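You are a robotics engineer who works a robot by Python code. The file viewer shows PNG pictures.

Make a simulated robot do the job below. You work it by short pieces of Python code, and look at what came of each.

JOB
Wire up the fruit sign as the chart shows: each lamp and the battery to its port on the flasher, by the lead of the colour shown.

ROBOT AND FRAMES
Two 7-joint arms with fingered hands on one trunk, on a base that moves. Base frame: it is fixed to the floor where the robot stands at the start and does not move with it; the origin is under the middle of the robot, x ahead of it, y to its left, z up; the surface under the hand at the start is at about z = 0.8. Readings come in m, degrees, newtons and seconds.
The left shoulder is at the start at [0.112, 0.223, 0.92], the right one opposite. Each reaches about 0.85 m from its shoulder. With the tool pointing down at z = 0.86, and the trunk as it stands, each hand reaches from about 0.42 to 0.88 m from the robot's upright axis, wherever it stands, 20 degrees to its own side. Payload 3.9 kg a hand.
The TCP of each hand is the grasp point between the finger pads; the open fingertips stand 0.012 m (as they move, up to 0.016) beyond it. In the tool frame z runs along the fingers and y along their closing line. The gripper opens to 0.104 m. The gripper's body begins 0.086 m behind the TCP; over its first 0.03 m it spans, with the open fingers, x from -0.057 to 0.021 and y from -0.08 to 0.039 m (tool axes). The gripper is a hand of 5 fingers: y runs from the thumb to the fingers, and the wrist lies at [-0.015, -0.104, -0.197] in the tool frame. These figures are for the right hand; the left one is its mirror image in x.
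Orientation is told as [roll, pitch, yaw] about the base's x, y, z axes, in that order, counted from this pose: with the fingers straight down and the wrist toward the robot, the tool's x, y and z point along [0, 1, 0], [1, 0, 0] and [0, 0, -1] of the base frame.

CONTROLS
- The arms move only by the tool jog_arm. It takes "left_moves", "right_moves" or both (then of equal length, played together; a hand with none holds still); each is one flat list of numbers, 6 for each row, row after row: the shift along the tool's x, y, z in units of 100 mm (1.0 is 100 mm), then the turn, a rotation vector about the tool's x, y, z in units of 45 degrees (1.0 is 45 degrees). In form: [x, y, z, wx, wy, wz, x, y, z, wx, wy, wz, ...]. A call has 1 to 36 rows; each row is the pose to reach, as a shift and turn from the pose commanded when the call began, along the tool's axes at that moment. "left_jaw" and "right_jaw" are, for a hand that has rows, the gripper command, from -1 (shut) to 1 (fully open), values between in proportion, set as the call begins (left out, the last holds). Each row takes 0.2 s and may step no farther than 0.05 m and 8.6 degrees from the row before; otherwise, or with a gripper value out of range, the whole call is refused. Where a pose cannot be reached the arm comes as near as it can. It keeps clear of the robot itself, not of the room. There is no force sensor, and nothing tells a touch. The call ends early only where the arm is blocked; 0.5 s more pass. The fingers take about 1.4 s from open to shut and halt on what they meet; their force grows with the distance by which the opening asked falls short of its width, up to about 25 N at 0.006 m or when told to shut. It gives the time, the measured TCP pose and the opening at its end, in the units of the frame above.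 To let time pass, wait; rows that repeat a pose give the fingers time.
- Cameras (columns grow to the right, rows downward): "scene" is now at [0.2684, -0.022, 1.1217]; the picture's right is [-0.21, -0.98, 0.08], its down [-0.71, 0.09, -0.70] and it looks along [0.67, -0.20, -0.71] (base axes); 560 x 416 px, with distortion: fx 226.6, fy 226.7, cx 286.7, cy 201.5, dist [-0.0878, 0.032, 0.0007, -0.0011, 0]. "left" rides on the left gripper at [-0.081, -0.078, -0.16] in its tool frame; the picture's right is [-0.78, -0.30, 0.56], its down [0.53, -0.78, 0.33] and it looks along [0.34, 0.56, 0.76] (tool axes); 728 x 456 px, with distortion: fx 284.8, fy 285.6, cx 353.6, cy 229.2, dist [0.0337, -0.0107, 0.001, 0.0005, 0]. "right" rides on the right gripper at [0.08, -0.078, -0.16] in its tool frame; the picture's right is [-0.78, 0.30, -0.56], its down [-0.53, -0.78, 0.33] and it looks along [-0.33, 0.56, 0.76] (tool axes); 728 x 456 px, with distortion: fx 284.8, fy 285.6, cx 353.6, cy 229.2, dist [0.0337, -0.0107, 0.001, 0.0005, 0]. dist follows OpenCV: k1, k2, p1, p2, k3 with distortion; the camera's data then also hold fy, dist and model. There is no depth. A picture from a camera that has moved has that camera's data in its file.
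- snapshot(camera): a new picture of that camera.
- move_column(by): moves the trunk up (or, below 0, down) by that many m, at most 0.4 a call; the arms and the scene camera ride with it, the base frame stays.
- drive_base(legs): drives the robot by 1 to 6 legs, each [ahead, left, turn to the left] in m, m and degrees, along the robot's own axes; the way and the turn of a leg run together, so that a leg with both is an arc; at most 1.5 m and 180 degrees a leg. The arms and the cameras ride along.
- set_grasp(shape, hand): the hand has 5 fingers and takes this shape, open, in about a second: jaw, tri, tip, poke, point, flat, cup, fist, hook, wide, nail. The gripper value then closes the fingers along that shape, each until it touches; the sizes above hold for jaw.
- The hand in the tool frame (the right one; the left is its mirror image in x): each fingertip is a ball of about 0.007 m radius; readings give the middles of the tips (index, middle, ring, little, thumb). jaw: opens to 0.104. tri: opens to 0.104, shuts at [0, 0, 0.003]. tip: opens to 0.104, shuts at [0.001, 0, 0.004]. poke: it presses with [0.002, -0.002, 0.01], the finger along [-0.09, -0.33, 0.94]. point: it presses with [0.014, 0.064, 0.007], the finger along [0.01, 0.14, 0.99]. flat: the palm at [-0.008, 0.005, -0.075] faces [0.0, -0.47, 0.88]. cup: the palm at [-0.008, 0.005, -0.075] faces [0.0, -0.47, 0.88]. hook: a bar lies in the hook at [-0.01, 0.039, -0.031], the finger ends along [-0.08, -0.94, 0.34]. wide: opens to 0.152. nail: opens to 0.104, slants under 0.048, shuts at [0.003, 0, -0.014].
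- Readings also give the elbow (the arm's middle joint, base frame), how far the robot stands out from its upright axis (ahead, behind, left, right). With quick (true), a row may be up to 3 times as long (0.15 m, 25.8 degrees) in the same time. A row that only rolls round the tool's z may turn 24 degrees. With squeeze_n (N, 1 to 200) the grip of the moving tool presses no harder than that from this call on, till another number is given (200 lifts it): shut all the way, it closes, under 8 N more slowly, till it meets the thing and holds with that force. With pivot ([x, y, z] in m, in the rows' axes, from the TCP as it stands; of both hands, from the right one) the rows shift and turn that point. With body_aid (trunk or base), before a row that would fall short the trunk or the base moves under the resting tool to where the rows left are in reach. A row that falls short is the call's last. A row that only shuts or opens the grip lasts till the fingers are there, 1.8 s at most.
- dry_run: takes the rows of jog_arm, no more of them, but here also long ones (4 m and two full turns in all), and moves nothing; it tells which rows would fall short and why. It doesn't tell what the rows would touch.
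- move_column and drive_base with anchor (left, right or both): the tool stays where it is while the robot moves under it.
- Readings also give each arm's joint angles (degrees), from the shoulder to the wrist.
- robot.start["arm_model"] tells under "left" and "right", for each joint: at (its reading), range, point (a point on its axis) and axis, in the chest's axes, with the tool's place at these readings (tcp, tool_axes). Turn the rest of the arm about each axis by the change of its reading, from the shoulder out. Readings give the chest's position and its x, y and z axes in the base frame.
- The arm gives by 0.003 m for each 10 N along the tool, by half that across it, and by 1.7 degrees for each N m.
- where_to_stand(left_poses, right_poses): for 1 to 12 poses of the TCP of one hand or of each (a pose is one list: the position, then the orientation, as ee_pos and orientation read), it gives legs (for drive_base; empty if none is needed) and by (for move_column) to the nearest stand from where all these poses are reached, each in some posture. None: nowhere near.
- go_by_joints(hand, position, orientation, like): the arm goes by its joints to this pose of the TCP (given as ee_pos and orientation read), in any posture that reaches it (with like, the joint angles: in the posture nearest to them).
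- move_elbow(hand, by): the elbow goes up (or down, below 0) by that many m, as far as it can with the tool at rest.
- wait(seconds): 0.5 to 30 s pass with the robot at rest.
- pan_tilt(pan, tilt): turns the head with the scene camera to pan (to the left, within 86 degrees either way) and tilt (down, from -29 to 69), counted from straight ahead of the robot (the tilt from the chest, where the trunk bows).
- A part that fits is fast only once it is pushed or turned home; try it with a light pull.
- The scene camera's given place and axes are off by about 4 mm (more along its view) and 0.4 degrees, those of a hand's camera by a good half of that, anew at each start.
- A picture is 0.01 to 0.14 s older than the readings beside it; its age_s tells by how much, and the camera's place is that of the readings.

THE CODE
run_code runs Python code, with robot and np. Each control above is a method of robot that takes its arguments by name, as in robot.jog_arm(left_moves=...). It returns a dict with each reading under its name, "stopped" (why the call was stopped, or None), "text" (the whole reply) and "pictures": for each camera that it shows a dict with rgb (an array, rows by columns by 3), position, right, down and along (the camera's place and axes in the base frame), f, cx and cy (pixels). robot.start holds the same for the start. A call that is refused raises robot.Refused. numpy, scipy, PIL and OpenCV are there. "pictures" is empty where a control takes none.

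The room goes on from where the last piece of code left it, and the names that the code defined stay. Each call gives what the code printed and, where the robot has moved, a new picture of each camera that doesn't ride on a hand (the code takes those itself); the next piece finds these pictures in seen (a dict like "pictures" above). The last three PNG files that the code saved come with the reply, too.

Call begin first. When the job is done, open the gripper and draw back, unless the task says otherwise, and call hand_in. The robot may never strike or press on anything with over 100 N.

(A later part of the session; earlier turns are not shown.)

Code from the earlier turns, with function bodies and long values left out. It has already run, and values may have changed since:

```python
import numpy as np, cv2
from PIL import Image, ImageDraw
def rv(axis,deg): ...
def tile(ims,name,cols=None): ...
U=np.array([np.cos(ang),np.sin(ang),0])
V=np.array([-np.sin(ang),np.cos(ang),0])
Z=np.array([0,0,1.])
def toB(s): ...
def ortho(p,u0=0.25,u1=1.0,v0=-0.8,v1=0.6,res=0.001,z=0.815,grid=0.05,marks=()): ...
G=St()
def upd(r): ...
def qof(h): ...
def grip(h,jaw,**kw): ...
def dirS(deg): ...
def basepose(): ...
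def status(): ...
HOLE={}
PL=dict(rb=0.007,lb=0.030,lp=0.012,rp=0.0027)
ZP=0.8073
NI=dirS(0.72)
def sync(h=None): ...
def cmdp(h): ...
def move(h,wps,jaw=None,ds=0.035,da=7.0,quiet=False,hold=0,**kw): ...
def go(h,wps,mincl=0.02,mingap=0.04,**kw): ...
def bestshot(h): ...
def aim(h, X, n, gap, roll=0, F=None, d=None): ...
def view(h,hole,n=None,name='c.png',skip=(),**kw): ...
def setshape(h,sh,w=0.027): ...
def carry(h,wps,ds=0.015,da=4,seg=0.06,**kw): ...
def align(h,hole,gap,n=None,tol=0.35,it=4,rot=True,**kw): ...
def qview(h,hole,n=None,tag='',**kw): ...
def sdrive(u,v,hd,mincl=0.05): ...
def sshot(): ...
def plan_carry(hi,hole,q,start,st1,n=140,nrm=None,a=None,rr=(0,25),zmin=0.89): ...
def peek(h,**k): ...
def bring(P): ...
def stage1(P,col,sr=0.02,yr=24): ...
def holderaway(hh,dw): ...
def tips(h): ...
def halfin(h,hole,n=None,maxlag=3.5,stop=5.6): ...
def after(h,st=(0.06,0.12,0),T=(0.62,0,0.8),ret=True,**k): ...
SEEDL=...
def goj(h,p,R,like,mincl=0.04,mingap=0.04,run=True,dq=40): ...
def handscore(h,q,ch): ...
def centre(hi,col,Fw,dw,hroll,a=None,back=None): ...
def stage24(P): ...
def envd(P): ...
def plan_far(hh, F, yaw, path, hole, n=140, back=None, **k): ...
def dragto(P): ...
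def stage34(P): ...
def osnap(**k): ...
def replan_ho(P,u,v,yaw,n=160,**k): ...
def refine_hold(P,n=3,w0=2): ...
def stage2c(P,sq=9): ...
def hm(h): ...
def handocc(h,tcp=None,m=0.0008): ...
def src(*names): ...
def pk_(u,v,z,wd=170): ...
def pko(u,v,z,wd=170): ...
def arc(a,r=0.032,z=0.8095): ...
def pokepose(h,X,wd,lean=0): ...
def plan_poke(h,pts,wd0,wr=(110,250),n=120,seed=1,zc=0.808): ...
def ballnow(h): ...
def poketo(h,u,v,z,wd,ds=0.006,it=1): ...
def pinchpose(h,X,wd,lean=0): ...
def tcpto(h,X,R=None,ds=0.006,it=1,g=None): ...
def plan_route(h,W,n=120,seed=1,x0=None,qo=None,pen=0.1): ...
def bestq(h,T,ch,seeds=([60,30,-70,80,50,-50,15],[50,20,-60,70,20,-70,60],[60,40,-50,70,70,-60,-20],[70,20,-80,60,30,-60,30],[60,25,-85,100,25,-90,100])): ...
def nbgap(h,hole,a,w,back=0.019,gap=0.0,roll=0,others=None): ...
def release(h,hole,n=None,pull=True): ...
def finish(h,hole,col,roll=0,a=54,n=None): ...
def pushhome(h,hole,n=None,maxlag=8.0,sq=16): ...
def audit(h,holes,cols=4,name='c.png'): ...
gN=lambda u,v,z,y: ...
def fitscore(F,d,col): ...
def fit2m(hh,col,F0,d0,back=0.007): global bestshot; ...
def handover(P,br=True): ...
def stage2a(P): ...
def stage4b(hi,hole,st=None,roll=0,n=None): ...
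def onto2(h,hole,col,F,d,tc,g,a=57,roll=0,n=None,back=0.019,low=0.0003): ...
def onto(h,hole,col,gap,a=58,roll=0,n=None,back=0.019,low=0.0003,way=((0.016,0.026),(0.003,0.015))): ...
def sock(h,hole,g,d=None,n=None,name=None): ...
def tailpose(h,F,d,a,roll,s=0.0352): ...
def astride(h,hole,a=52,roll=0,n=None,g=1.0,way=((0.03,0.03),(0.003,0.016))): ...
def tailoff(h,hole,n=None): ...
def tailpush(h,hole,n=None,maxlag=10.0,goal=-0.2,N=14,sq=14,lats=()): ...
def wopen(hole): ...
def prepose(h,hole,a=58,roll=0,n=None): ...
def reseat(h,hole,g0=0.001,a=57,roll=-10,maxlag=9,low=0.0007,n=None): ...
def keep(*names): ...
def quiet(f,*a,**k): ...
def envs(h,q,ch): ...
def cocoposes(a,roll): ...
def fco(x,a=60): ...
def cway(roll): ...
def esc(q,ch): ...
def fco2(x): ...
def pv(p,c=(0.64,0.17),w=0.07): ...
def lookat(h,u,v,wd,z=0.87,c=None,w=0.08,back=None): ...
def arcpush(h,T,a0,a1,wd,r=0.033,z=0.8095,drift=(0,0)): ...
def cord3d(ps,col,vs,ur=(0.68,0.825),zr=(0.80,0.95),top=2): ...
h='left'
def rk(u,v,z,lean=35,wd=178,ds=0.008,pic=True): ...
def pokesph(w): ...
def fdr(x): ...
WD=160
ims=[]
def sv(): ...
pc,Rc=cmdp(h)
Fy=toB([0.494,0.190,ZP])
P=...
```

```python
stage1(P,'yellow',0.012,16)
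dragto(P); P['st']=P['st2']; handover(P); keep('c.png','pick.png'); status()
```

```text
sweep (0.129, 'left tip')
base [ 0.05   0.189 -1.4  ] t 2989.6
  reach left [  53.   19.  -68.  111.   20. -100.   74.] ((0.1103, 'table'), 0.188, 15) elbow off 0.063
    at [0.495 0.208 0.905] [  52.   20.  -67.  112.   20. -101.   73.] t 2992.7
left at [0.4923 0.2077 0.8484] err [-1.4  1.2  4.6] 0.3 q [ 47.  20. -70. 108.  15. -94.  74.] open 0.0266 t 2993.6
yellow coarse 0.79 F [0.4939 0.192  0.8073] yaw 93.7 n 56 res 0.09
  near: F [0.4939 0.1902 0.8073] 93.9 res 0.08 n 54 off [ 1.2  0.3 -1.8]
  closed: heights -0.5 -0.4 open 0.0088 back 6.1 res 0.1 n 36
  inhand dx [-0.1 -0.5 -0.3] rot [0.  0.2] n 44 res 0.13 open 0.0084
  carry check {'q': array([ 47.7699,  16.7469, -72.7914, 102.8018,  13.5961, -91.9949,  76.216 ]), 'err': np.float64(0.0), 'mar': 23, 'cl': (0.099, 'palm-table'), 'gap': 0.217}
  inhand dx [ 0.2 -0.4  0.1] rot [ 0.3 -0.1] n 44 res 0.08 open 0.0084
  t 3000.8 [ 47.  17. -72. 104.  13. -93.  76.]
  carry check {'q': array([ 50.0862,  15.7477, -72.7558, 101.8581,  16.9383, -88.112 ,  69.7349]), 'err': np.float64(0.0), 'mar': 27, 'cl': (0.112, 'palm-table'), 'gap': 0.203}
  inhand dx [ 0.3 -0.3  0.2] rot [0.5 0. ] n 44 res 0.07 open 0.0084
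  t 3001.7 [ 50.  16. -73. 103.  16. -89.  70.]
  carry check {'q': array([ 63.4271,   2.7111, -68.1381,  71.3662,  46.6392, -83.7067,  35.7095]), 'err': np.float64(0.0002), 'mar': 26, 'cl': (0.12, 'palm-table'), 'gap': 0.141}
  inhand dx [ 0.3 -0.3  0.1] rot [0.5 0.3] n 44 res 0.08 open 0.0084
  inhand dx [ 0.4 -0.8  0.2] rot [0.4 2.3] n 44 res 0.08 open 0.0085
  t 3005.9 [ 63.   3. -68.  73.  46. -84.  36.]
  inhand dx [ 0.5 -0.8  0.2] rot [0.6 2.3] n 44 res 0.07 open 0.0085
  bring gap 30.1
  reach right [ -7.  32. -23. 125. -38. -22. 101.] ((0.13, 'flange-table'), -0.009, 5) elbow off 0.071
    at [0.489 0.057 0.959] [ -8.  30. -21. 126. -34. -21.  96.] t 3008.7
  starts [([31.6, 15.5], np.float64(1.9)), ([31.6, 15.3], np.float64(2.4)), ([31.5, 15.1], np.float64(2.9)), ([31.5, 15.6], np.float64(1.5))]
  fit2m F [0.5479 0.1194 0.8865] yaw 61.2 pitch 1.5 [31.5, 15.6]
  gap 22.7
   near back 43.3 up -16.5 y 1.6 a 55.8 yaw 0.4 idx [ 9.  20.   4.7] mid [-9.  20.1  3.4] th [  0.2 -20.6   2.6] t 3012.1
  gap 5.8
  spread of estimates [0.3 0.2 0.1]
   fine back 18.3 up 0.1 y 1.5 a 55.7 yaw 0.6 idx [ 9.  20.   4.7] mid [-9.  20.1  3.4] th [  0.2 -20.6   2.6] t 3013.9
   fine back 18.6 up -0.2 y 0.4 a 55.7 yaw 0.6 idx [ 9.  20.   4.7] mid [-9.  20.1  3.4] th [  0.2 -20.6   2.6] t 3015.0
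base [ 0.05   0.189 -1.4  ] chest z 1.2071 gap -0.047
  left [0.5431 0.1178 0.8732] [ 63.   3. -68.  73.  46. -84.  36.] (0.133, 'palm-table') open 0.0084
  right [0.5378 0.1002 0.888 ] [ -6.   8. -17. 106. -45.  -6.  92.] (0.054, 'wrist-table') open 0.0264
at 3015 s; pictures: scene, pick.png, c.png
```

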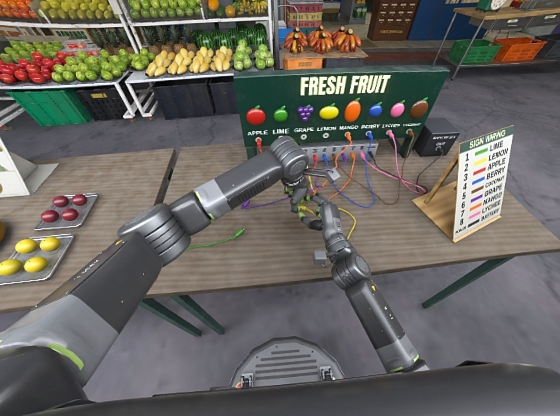

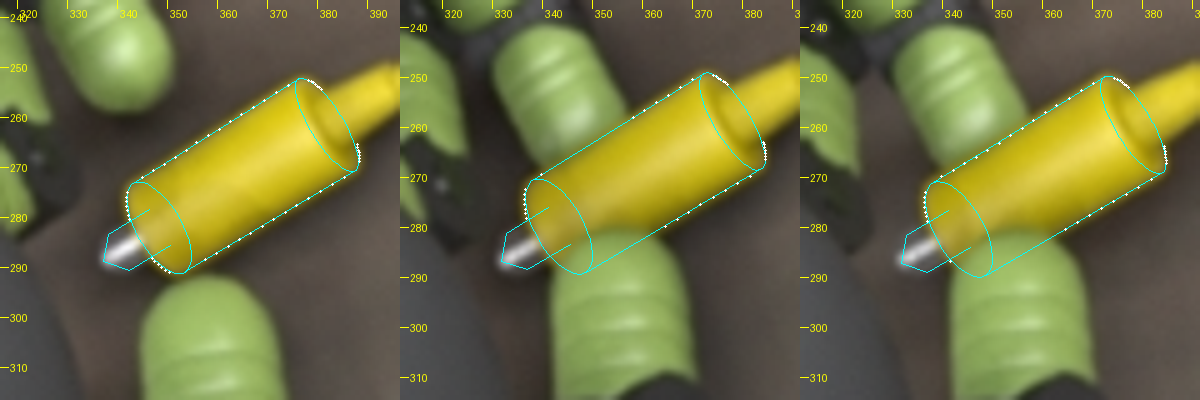

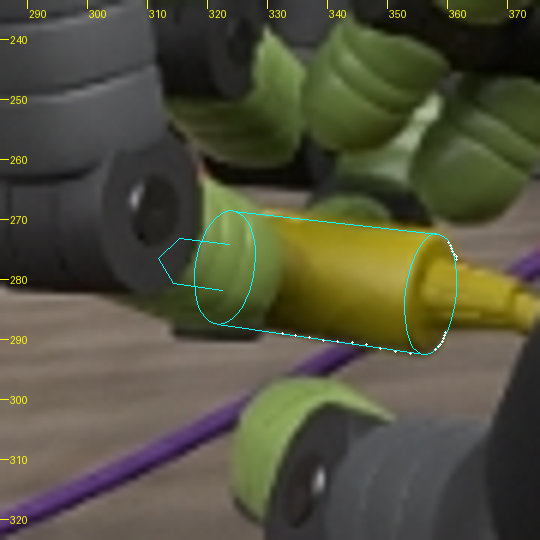

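```python
stage2c(P); holderaway('left',P['dw'])
r=upd(robot.move_elbow(hand='right',by=0.05)); sync(); print(r['stopped'],qof('right').round(0))
peek('right').save('r.png'); C=plan_carry('right','lemon',qof('right'),cmdp('right'),basepose(),a=G.held['right']['a']+1,zmin=0.90,rr=(-10,5)); keep('r.png'); print(G.held['right']['a'])
```

```text
closed idx [8.5 9.6 3.7] mid [-8.8  9.8  2.7] th [  0.4 -13.1   2.4] t 3017.3
   free back 18.0 up 0.3 y 0.7 a 59.1 yaw 0.2 idx [8.9 8.9 3.7] mid [-8.8 10.3  3.7] th [  0.5 -12.7   2.6] t 3021.8
   free back 18.4 up -0.2 y 1.0 a 59.5 yaw 0.5 idx [ 8.3 10.3  3.9] mid [-8.8 10.3  3.7] th [  0.5 -12.7   2.6] t 3022.5
  inhand dx [-0.2  0.2 -0.2] rot [ 0.7 -1.3] n 40 res 0.06 open 0.0079
   more back 18.1 up 0.3 y 0.8 a 59.8 yaw 0.5 idx [ 8.3 10.3  3.9] mid [-8.8 10.3  3.7] th [  0.5 -12.7   2.6] t 3023.1
   more back 18.0 up 0.3 y 0.9 a 59.8 yaw 0.0 idx [ 8.3 10.3  3.9] mid [-8.8 10.3  3.7] th [  0.5 -12.7   2.6] t 3023.7
  inhand dx [-0.2  0.1 -0.2] rot [ 0.6 -1.1] n 40 res 0.08 open 0.0079
  reach left [ 53.  71. -16. 131.  72. -84.  92.] ((0.17, 'elbow-table'), 0.171, 13) elbow off 0.048
    at [0.474 0.449 1.198] [ 53.  73. -16. 131.  73. -82.  92.] t 3030.3
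None [ 11.  33. -49. 106. -71. -36. 141.]
  inhand dx [-0.7  0.1 -0. ] rot [-3.   0.4] n 37 res 0.07 open 0.0087
carry: stand [ 0.05   0.189 -1.4  ] roll 0 mid [0.682 0.018 0.924] 42 score 0.82
     right [ 34.  36. -43.  99.  -2. -48. 125.] (0.137, 'palm-table')
     right [ 34.  36. -43.  99.  -2. -48. 125.] (0.137, 'palm-table')
     right [ 45.  10. -40.  78. -31. -83. 141.] (0.124, 'elbow-table')
     right [ 58.   2. -40.  46. -32. -68. 149.] (0.072, 'palm-sign')
59.53784002917543
at 3032 s; pictures: scene, r.png
```

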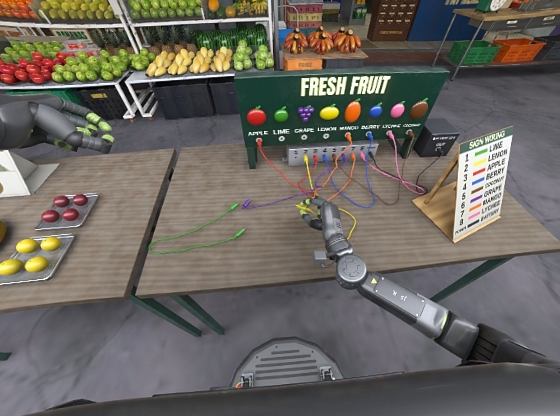

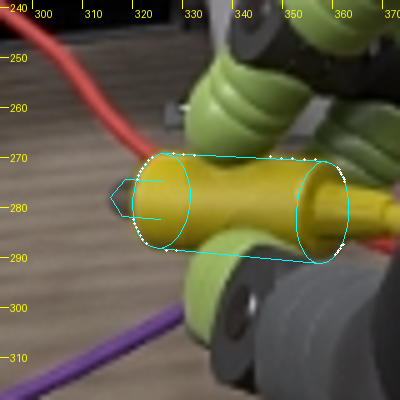

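```python
carry('right',[aim('right',toB([0.63,0.06,0.94]),dirS(35),0,-4)],seg=0.07)
stage4b('right','lemon',(0.10,0.20,-1),-10)
tile([G.sims[-1],Image.fromarray(bestshot('right')['rgb'])],'c.png'); keep('c.png'); print(G.held['right']['a'])
```

```text
carry check {'q': array([ 22.6808,  26.3793, -39.0491, 109.0277, -20.0534, -60.2758, 125.9245]), 'err': np.float64(0.0), 'mar': 35, 'cl': (0.07, 'wrist-table'), 'gap': 0.348}
  inhand dx [-0.7  0.2 -0. ] rot [-2.9  0.2] n 37 res 0.04 open 0.0087
  inhand dx [-0.7  0.2 -0. ] rot [-3.4  0.1] n 38 res 0.04 open 0.0087
  t 3036.6 [ 22.  27. -39. 110. -20. -60. 126.]
  base [ 0.099  0.204 -1.   ] [ 15.  32. -39. 120. -22. -63. 128.] pred [ 16.  31. -38. 121. -23. -64. 127.] (0.212, 'palm-sign') tcp [0.612 0.046 0.941] 
  inhand dx [-0.2  0.1  0. ] rot [-3.6 -1.2] n 39 res 0.06 open 0.0082
  carry check {'q': array([ 39.9033,   6.9063, -36.1224,  69.4666, -45.624 , -75.0074, 142.0689]), 'err': np.float64(0.0001), 'mar': 30, 'cl': (0.093, 'elbow-table'), 'gap': 0.34}
  inhand dx [-0.6  0.1  0.1] rot [-4.5 -0.1] n 38 res 0.07 open 0.0088
  inhand dx [-0.2  0.5 -0.1] rot [-5.5  0.5] n 37 res 0.04 open 0.0083
  inhand dx [-0.3  0.4 -0.1] rot [-3.9 -0. ] n 39 res 0.06 open 0.0083
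  t 3044.4 [ 39.   7. -35.  71. -46. -75. 141.]
   aligned gap 12.2 tip [-0.6 -2.4] dir [-0.9 -5.2] lag [ 0.9 -0.2 -1.2] slip [-0.2  0.5 -0.1] [-5.3  0. ] holes 4 n 38 open 0.0079
  q [ 43.   6. -36.  66. -42. -75. 138.] (0.082, 'palm-sign') idx [ 7.5 10.5  4.5] mid [-8.3 10.   2.4] th [ -0.5 -10.6   2.7] t 3048.6
59.53784002917543
at 3050 s; pictures: scene, c.png
```

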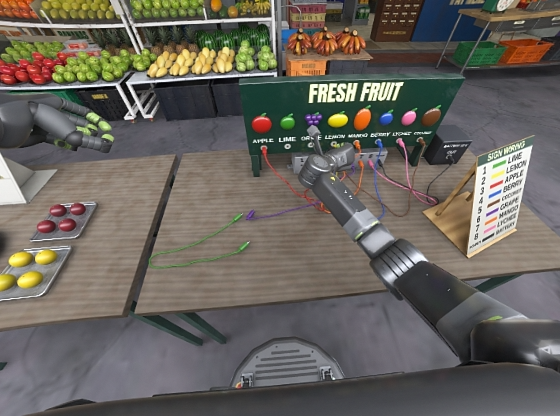

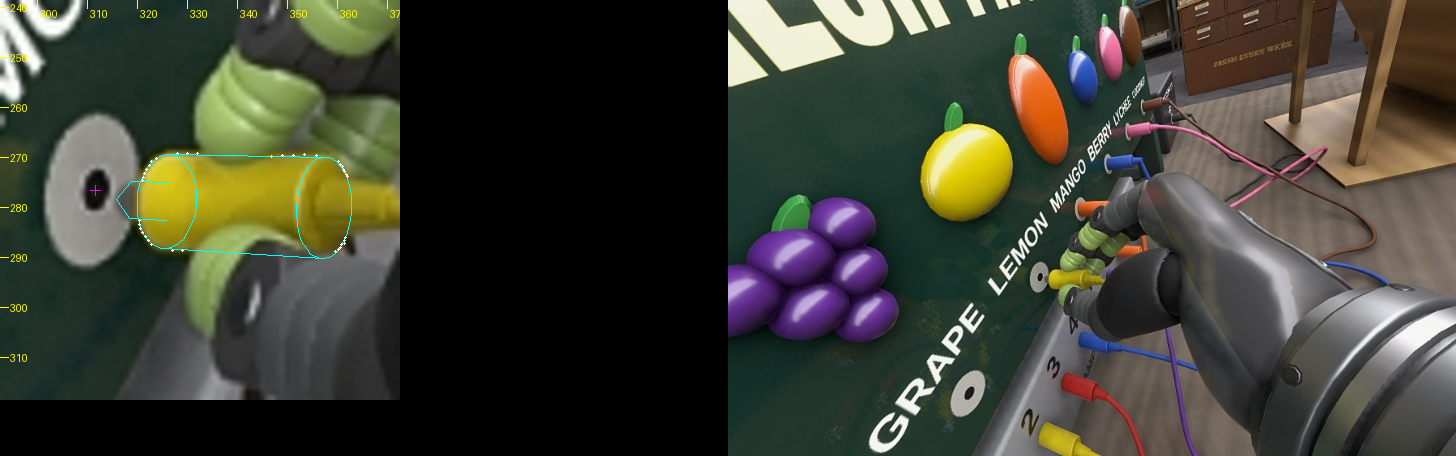

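```python
src('align'); 
e=align('right','lemon',0.013,NI,it=3,tol=0.45)
G.sims=[]
for k in range(3): qview('right','lemon',NI,tag='aligned')
tile(G.sims,'c.png',cols=3); keep('c.png'); print(tips('right'))
```

```text
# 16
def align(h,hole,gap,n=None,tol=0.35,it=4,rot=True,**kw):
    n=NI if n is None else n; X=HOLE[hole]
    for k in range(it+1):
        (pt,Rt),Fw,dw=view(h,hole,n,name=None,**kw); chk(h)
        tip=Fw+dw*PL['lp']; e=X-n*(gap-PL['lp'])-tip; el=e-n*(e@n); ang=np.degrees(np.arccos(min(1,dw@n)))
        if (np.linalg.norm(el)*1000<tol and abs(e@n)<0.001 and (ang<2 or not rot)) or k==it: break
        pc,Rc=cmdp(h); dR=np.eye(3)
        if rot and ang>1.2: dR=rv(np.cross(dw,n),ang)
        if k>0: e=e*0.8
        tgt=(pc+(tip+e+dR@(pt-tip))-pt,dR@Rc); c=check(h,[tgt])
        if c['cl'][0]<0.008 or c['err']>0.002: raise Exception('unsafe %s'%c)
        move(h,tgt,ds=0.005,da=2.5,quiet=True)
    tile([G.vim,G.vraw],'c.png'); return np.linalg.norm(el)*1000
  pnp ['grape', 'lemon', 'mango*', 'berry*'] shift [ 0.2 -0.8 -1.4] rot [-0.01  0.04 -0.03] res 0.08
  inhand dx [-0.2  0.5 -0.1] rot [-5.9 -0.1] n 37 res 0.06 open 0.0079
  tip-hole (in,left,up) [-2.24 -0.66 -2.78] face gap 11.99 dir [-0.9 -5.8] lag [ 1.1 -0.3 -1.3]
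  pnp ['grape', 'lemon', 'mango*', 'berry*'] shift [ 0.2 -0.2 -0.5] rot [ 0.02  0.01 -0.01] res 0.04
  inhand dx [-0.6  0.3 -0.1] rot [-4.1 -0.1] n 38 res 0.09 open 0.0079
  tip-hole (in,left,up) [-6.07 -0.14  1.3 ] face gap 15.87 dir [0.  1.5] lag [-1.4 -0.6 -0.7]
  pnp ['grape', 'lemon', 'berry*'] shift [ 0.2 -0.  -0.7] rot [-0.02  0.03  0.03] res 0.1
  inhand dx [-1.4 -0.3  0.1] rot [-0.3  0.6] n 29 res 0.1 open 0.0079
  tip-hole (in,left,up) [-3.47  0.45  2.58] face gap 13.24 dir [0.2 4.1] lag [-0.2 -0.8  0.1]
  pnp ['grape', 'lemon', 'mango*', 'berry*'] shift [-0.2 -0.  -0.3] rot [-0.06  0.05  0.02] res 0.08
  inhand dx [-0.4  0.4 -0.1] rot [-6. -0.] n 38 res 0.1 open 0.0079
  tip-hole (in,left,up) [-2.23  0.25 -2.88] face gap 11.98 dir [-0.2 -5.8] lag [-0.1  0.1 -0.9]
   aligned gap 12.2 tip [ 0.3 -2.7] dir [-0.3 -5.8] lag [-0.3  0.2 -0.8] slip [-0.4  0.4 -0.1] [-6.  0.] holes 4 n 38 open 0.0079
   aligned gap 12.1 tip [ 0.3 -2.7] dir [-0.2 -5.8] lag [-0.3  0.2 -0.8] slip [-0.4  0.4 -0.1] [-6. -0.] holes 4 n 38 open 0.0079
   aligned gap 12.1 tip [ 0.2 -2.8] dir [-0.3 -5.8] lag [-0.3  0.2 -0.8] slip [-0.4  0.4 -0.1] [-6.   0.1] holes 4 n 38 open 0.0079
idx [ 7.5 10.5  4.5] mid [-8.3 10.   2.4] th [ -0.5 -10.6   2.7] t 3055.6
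at 3056 s; pictures: scene, c.png
```

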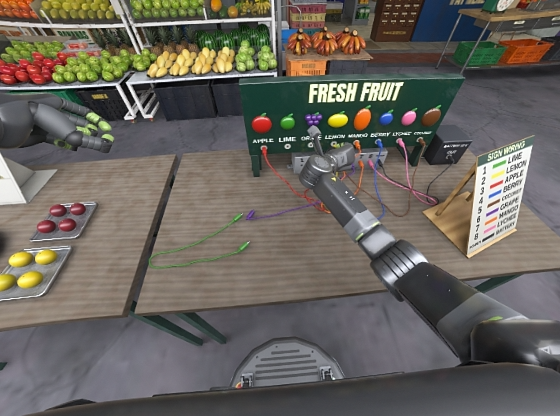

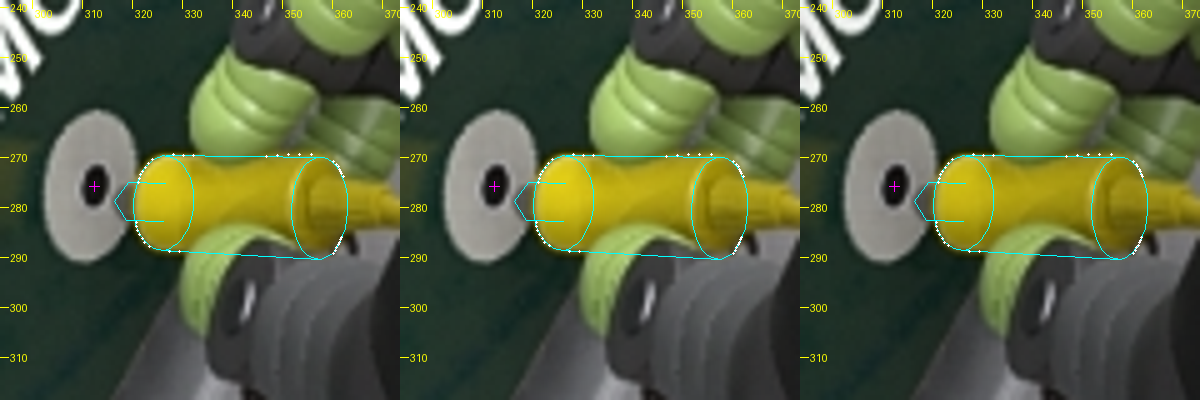

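```python
h='right'; n=NI; X=HOLE['lemon']
(pt,Rt),Fw,dw=view(h,'lemon',n,name=None)
tip=Fw+dw*PL['lp']; e=X-n*(0.013-PL['lp'])-tip; ang=np.degrees(np.arccos(dw@n)); dR=rv(np.cross(dw,n),ang*0.8); pc,Rc=cmdp(h)
H=G.held[h]; H['F'],H['d']=Rt.T@(Fw-pt),Rt.T@dw; H['x']=np.zeros(5); H.pop('Fc',None); H.pop('dc',None); H['a']-=5
go(h,(pc+(tip+e+dR@(pt-tip))-pt,dR@Rc),ds=0.003,da=2,quiet=True)
G.sims=[]
for k in range(2): qview('right','lemon',NI,tag='aligned')
tile(G.sims,'c.png',cols=3); keep('c.png'); print(tips('right'))
```

```text
pnp ['grape', 'lemon', 'mango*', 'berry*'] shift [-0.2 -0.  -0.3] rot [-0.06  0.04  0.02] res 0.09
  inhand dx [-0.4  0.4 -0.1] rot [-6.   0.1] n 38 res 0.1 open 0.0079
  tip-hole (in,left,up) [-2.22  0.22 -2.89] face gap 11.97 dir [-0.3 -5.8] lag [-0.1  0.1 -0.9]
   aligned gap 14.1 tip [-0.6 -0.5] dir [-0.4 -1.1] lag [-1.1 -0.3 -1.4] slip [-0.2  0.  -0.1] [ 0.6 -0.6] holes 4 n 38 open 0.0079
   aligned gap 14.1 tip [-0.6 -0.5] dir [-0.3 -1.1] lag [-1.1 -0.3 -1.4] slip [-0.3  0.  -0.1] [ 0.6 -0.7] holes 4 n 38 open 0.0079
idx [ 7.5 10.5  4.5] mid [-8.3 10.   2.4] th [ -0.5 -10.6   2.7] t 3056.9
at 3057 s; pictures: scene, c.png
```

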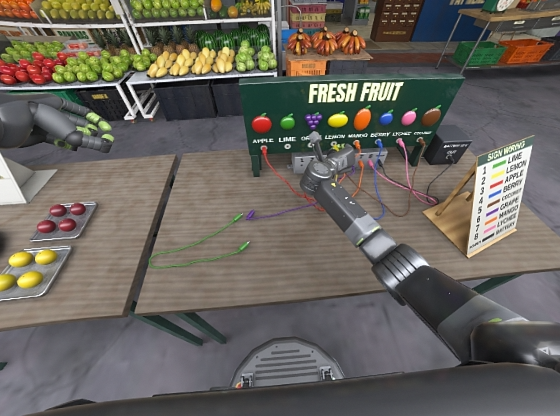

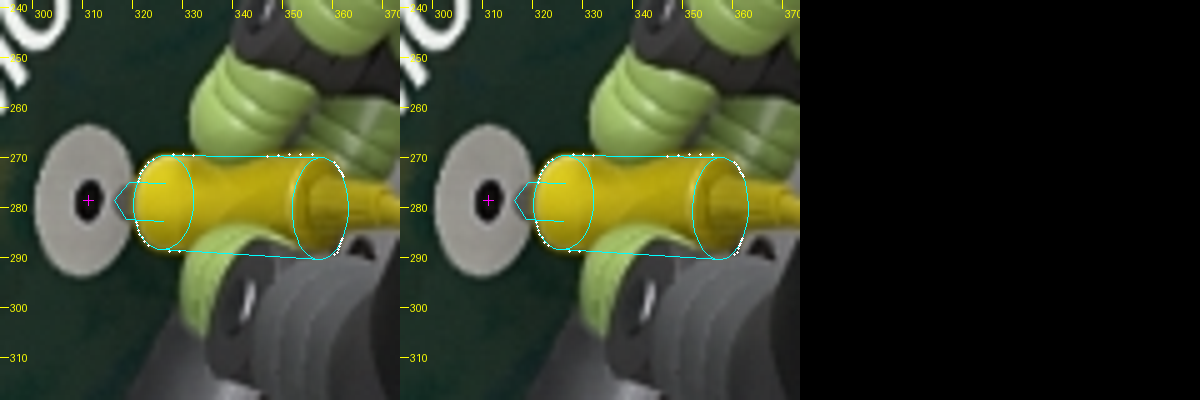

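```python
ok=halfin('right','lemon'); print(ok); keep('c.png')
```

```text
start gap 14.1 tip [-0.6 -0.5] dir [-0.4 -1.1] lag [-1.1 -0.3 -1.4] slip [-0.2  0.  -0.1] [ 0.6 -0.6] holes 4 n 38 open 0.0079
   +1.2 gap 11.7 tip [-0.3 -0.2] dir [-1.2 -3.4] lag [-0.2  0.3 -0.2] slip [ 0.1  0.2 -0.1] [-1.7 -0.1] holes 3 n 36 open 0.0079
   +1.2 gap 11.2 tip [-0.3 -0. ] dir [-1.2 -3.1] lag [-0.8  0.2 -0.3] slip [-0.   0.2 -0.1] [-1.6 -0.1] holes 3 n 37 open 0.0079
   +1.2 gap 10.4 tip [-0.3 -0.2] dir [-1.3 -3.2] lag [-1.2  0.1 -0.4] slip [-0.   0.2 -0.1] [-1.7 -0.1] holes 3 n 37 open 0.0079
   +1.2 gap 9.0 tip [-0.4  0. ] dir [-1.4 -3.3] lag [-1.   0.1 -0.1] slip [-0.   0.2 -0.1] [-1.9  0.1] holes 3 n 37 open 0.0079
   +1.2 gap 8.1 tip [-0.4 -0.1] dir [-0.6 -2.1] lag [-1.2 -0.4 -0.9] slip [-0.2  0.2 -0.2] [-0.4 -0.5] holes 3 n 38 open 0.0079
   +1.2 gap 7.1 tip [-0.4 -0.1] dir [-1.5 -1.7] lag [-1.3  0.1 -1. ] slip [-0.3  0.2 -0.2] [-0.2  0.4] holes 3 n 38 open 0.0084
   +1.5 gap 6.7 tip [-0.5 -0.1] dir [-0.9 -1.5] lag [-2.1 -0.3 -1.2] slip [-0.5  0.1 -0.1] [ 0.1 -0.2] holes 3 n 38 open 0.0084
   +1.5 gap 6.7 tip [-0.5 -0.1] dir [-1.1 -1.9] lag [-3.6 -0.2 -1. ] slip [-0.5  0.2 -0.1] [-0.4 -0.1] holes 3 n 38 open 0.0084
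   +1.5 gap 5.6 tip [-0.6 -0.3] dir [-0.5 -2.8] lag [-3.7 -0.7 -0.7] slip [-0.8  0.1 -0.1] [-1.1 -0.9] holes 3 n 37 open 0.0084
True
at 3062 s; pictures: scene, c.png
```

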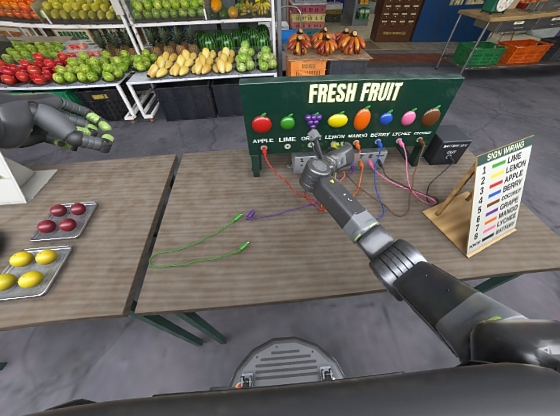

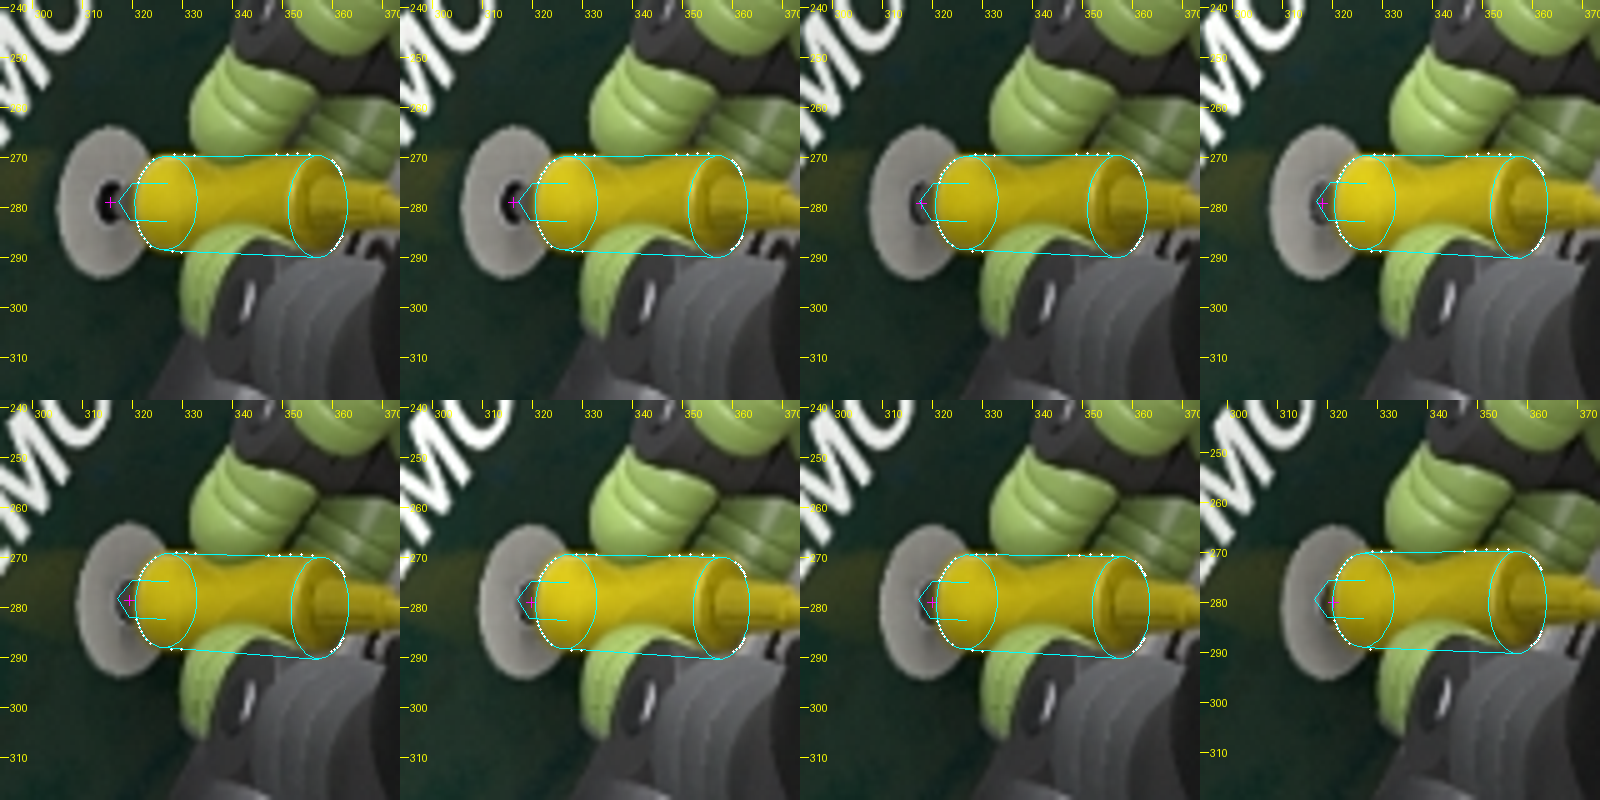

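```python
ok=pushhome('right','lemon',maxlag=8.5); print(ok,tips('right')); keep('c.png')
```

```text
+1.5 gap 5.0 tip [-0.4 -0.1] dir [ 1.6 -2.9] lag [-4.5 -1.4 -0.1] slip [-0.9  0.2 -0.2] [-0.9 -3. ] holes 3 n 37 open 0.0058
   +1.5 gap 4.2 tip [-0.4 -0.3] dir [ 1.5 -2.5] lag [-5.  -1.6 -0.2] slip [-1.1  0.1 -0.1] [-0.5 -2.9] holes 3 n 37 open 0.0061
   +1.5 gap 1.2 tip [-0.3 -0.3] dir [ 0.9 -2.7] lag [-3.6 -1.2  0.3] slip [-1.   0.1 -0.1] [-0.7 -2.3] holes 3 n 37 open 0.0061
   +1.5 gap 0.6 tip [-0.4 -0.4] dir [ 1.  -1.9] lag [-4.6 -1.4  0.1] slip [-1.   0.1 -0.1] [ 0.  -2.3] holes 3 n 37 open 0.0061
   +1.5 gap 0.3 tip [-0.2 -0.3] dir [ 1.  -2.3] lag [-5.6 -1.3  0.7] slip [-1.1  0.  -0. ] [-0.3 -2.3] holes 3 n 37 open 0.0061
  home
True idx [9.4 7.7 3. ] mid [-7.4  9.7  4. ] th [ -0.3 -10.8   2.8] t 3065.5
at 3066 s; pictures: scene, c.png
```

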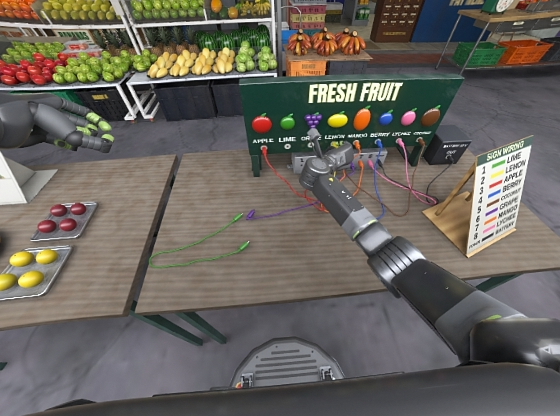

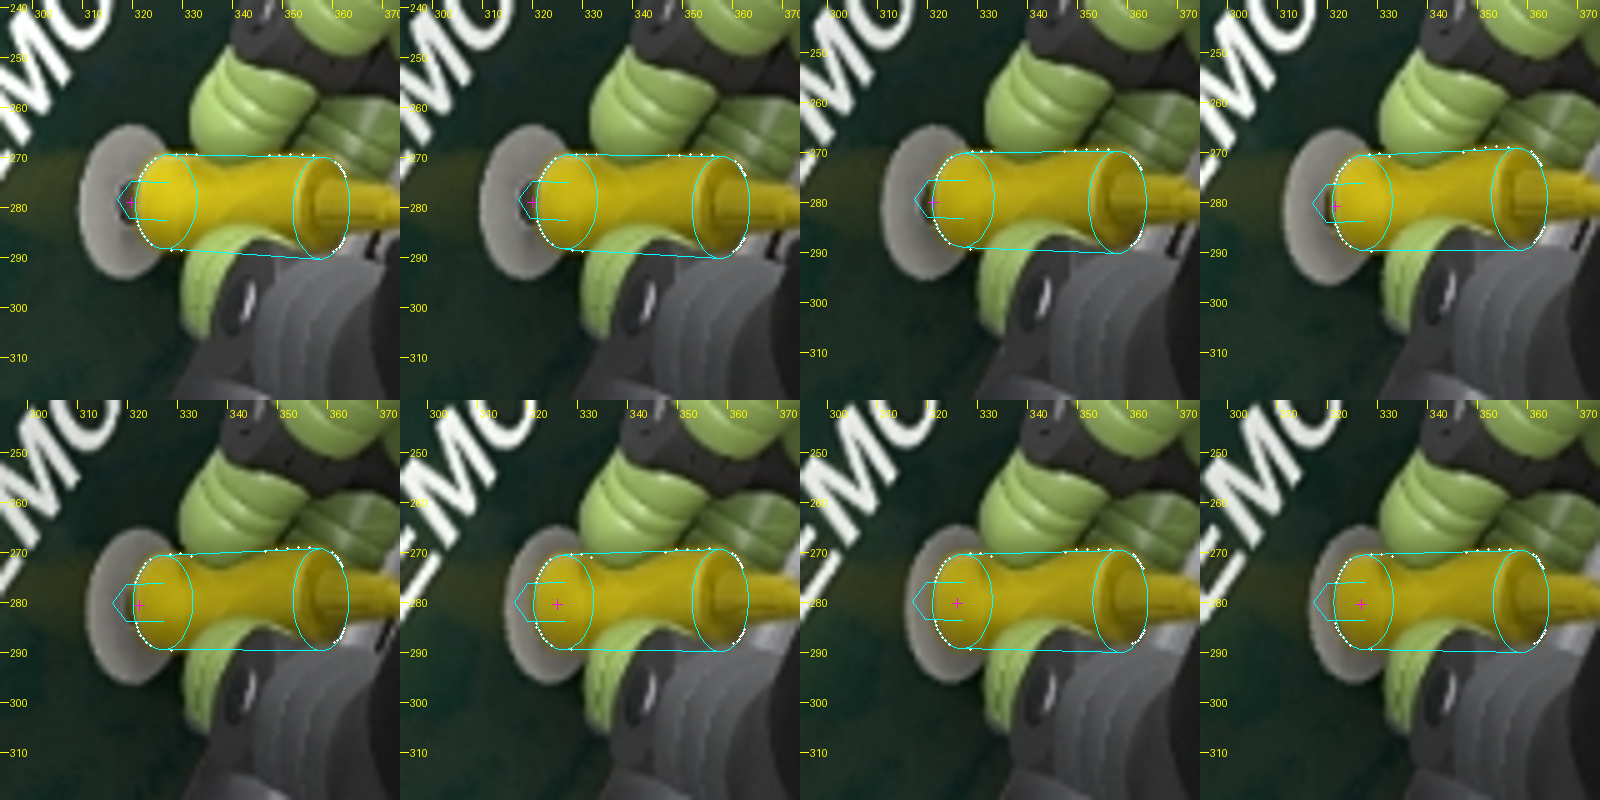

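```python
g=release('right','lemon'); audit('right',['lemon','mango','berry','p2','p3','p4'],name='d.png')
after('right',st=None,T=(0.62,0.18,0.8),u0=0.40,u1=0.92,v0=-0.25,v1=0.60,res=0.00065); keep('d.png','o.png'); status()
```

```text
-5.2 gap 0.1 tip [-0.4 -0.4] dir [ 0.4 -2.1] lag [-0.9 -1.2  0.4] slip [-0.5  0.1 -0.1] [-0.3 -1.6] holes 3 n 38 open 0.0058
   -1.8 gap 0.2 tip [-0.3 -0.2] dir [ 0.5 -1.8] lag [ 0.5 -1.2  0.5] slip [-0.2  0.1 -0.1] [-0.  -1.6] holes 3 n 37 open 0.0057
  light pull: gap 0.1 -> 0.2
   +2.2 gap 0.2 tip [-0.3 -0.2] dir [ 0.8 -1. ] lag [-1.5 -1.3  0.1] slip [-0.3  0.1 -0.2] [ 0.8 -1.7] holes 3 n 38 open 0.0057
  in socket lemon gap 0.8 tilt(left,up) [ 1.5 -2. ] off [-0.1  0.2] n 51 res 0.1 holes 3
  in socket lemon gap 0.8 tilt(left,up) [ 1.5 -1.9] off [-0.1  0.2] n 51 res 0.1 holes 3
  in socket mango gap -4.1 tilt(left,up) [ 1.1 -0.9] off [ 0. -0.] n 24 res 0.11 holes 3
  in socket berry gap 0.5 tilt(left,up) [-0.9 -0.8] off [ 0. -0.] n 42 res 0.08 holes 3
  in socket p2 gap 0.4 tilt(left,up) [-0.6  0. ] off [0.  0.1] n 56 res 0.14 holes 3
  in socket p3 gap 0.5 tilt(left,up) [-1.8  1.4] off [0.1 0. ] n 56 res 0.07 holes 3
  in socket p4 gap 0.1 tilt(left,up) [-0.5  1.4] off [0.  0.1] n 56 res 0.07 holes 3
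  reach right [ 55.  78. -20. 131.  75. -77.  93.] ((0.102, 'elbow-table'), 0.329, 8) elbow off 0.024
    at [ 0.515 -0.073  1.195] [ 54.  77. -19. 132.  74. -78.  94.] t 3078.5
base [ 0.099  0.204 -1.   ] chest z 1.2058 gap 0.465
  left [0.5222 0.4625 1.1976] [ 53.  73. -16. 131.  73. -82.  92.] (0.254, 'palm-table') open 0.0269
  right [ 0.5157 -0.0748  1.1956] [ 54.  77. -19. 132.  74. -78.  94.] (0.206, 'palm-easel') open 0.0239
at 3080 s; pictures: scene, d.png, o.png
```

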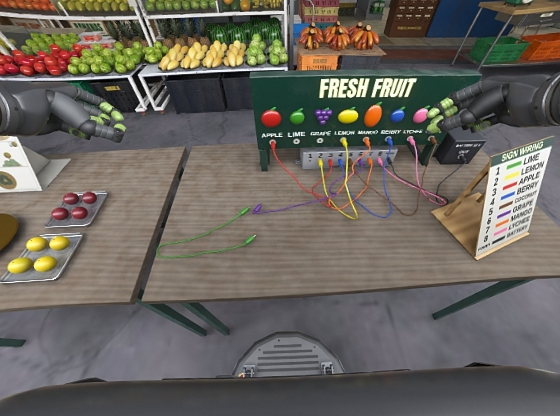

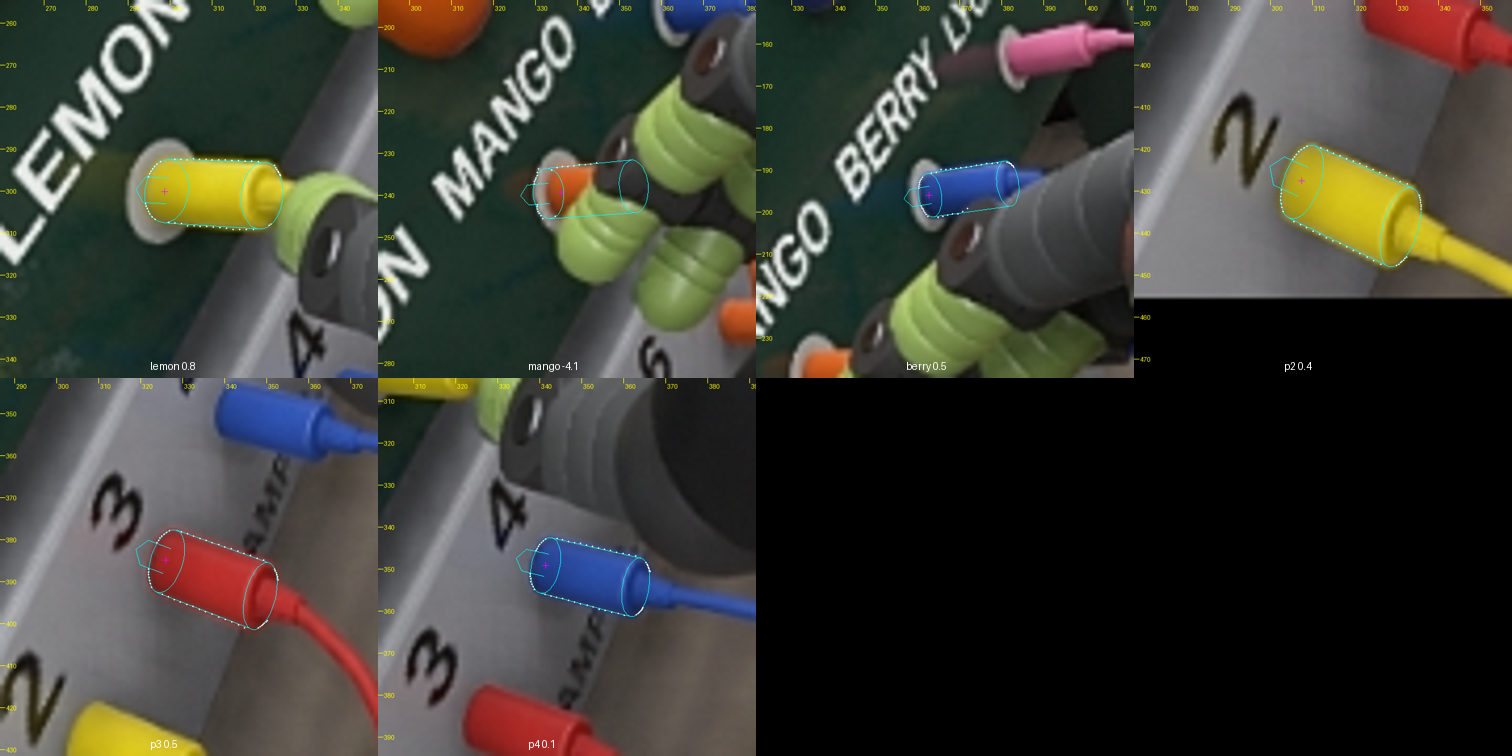

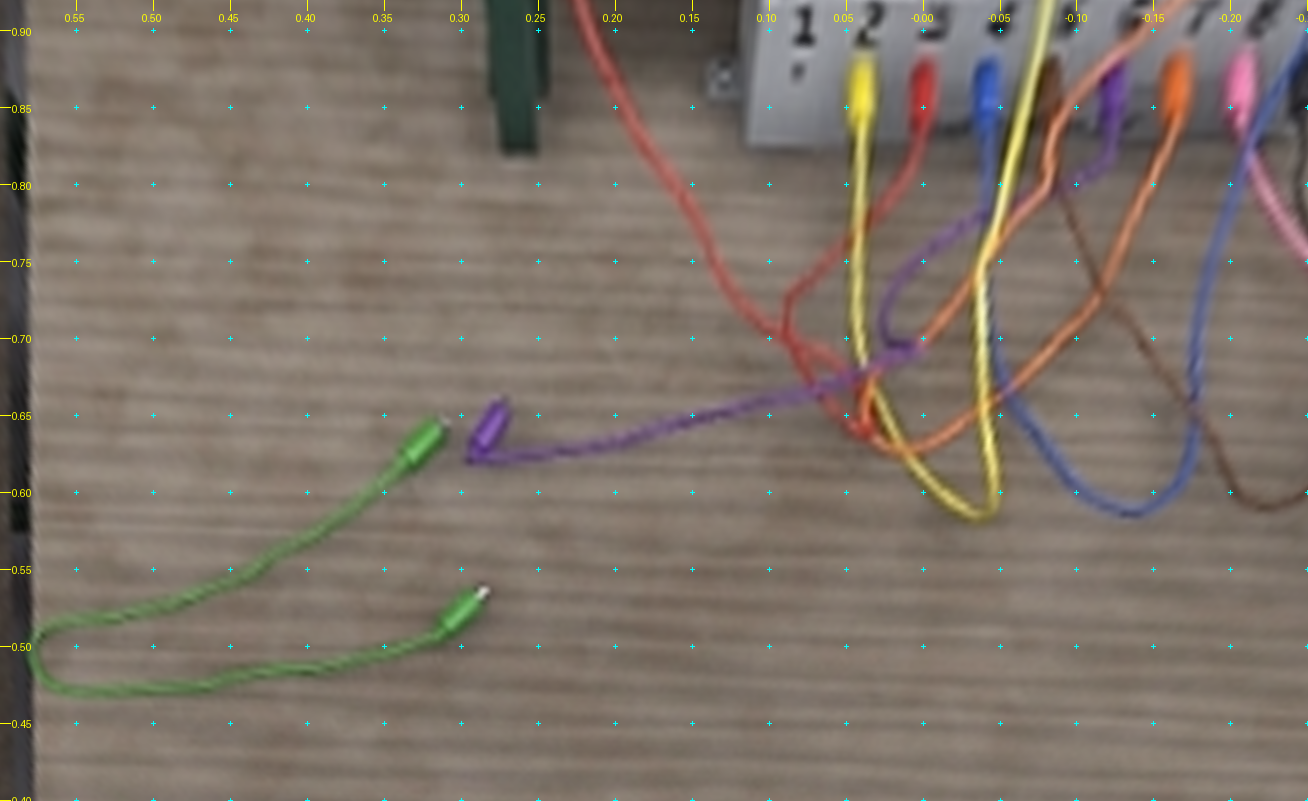

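```python
h='left'; setshape('left','poke'); grip('left',-1)
K=plan_poke('left',[(0.585,0.365),(0.65,0.44),(0.62,0.46)],170)
b=basepose()
if np.hypot(b[0]-K['st'][0],b[1]-K['st'][1])>0.02 or abs(b[2]-K['st'][2])>3: sdrive(*K['st'])
wd=K['wd']; goj('left',*pokepose('left',toB([0.60,0.46,0.91]),wd),K['q'])
p=bestshot('left'); ortho(p,u0=0.48,u1=0.74,v0=0.20,v1=0.52,res=0.0003,z=0.806,grid=0.02).save('o.png'); keep('o.png')
```

```text
left score 0.9 stand [ 0.1  0.2 -1. ] wd 170 [ 48.  46. -68. 107.  28. -63.  55.]
    [ 53.  48. -67.  92.  41. -51.  41.] 2.87 (0.211, 'palm-sign') [0.31 0.66 1.06]
    [ 50.  54. -67.  98.  40. -50.  43.] 2.84 (0.246, 'palm-sign') [0.29 0.68 1.07]
  reach left [ 43.  55. -46. 109.  46. -69.  35.] ((0.1018, 'table'), 0.422, 14) elbow off 0.047
    at [0.602 0.461 0.913] [ 42.  54. -45. 109.  46. -69.  34.] t 3089.9
at 3090 s; pictures: scene, o.png
```

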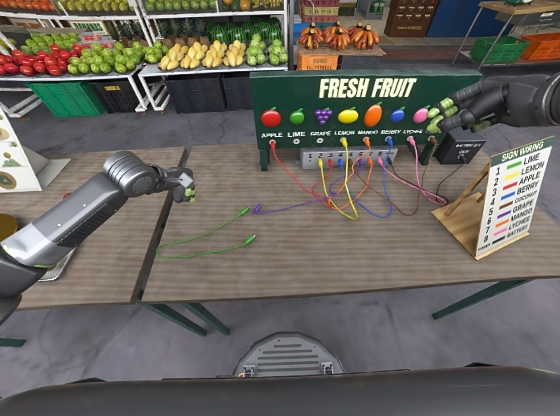

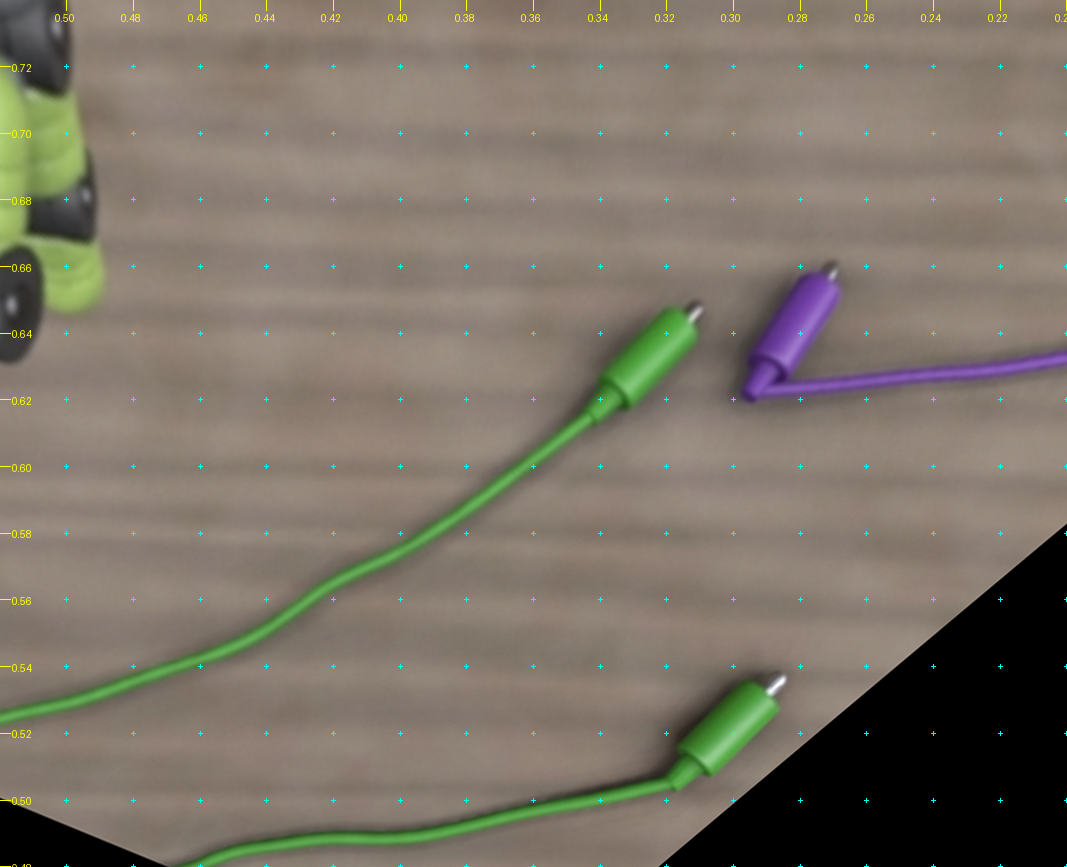

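```python
go(h,[pokepose(h,toB([0.595,0.345,0.86]),wd),pokepose(h,toB([0.595,0.345,0.828]),wd)],ds=0.02,quiet=True)
for x in ((0.595,0.345,0.822),(0.595,0.345,0.807),(0.62,0.362,0.807),(0.645,0.383,0.807),(0.668,0.408,0.807)): poketo(h,*x,wd,ds=0.005)
pc,Rc=cmdp(h); move(h,[(pc-U*0.003-V*0.002,Rc),(pc-U*0.004-V*0.003+Z*0.04,Rc)],ds=0.012,quiet=True)
p=lookat(h,0.62,0.48,wd,z=0.92,c=(0.61,0.37),w=0.13)
```

```text
ball [0.5954 0.3462 0.8211] t 3094.1
  ball [0.5934 0.3441 0.8073] t 3095.6
  ball [0.6231 0.3609 0.8089] t 3097.8
  ball [0.6414 0.3834 0.8077] t 3099.9
  ball [0.6615 0.4083 0.8081] t 3102.3
at 3106 s; pictures: scene, o.png
```

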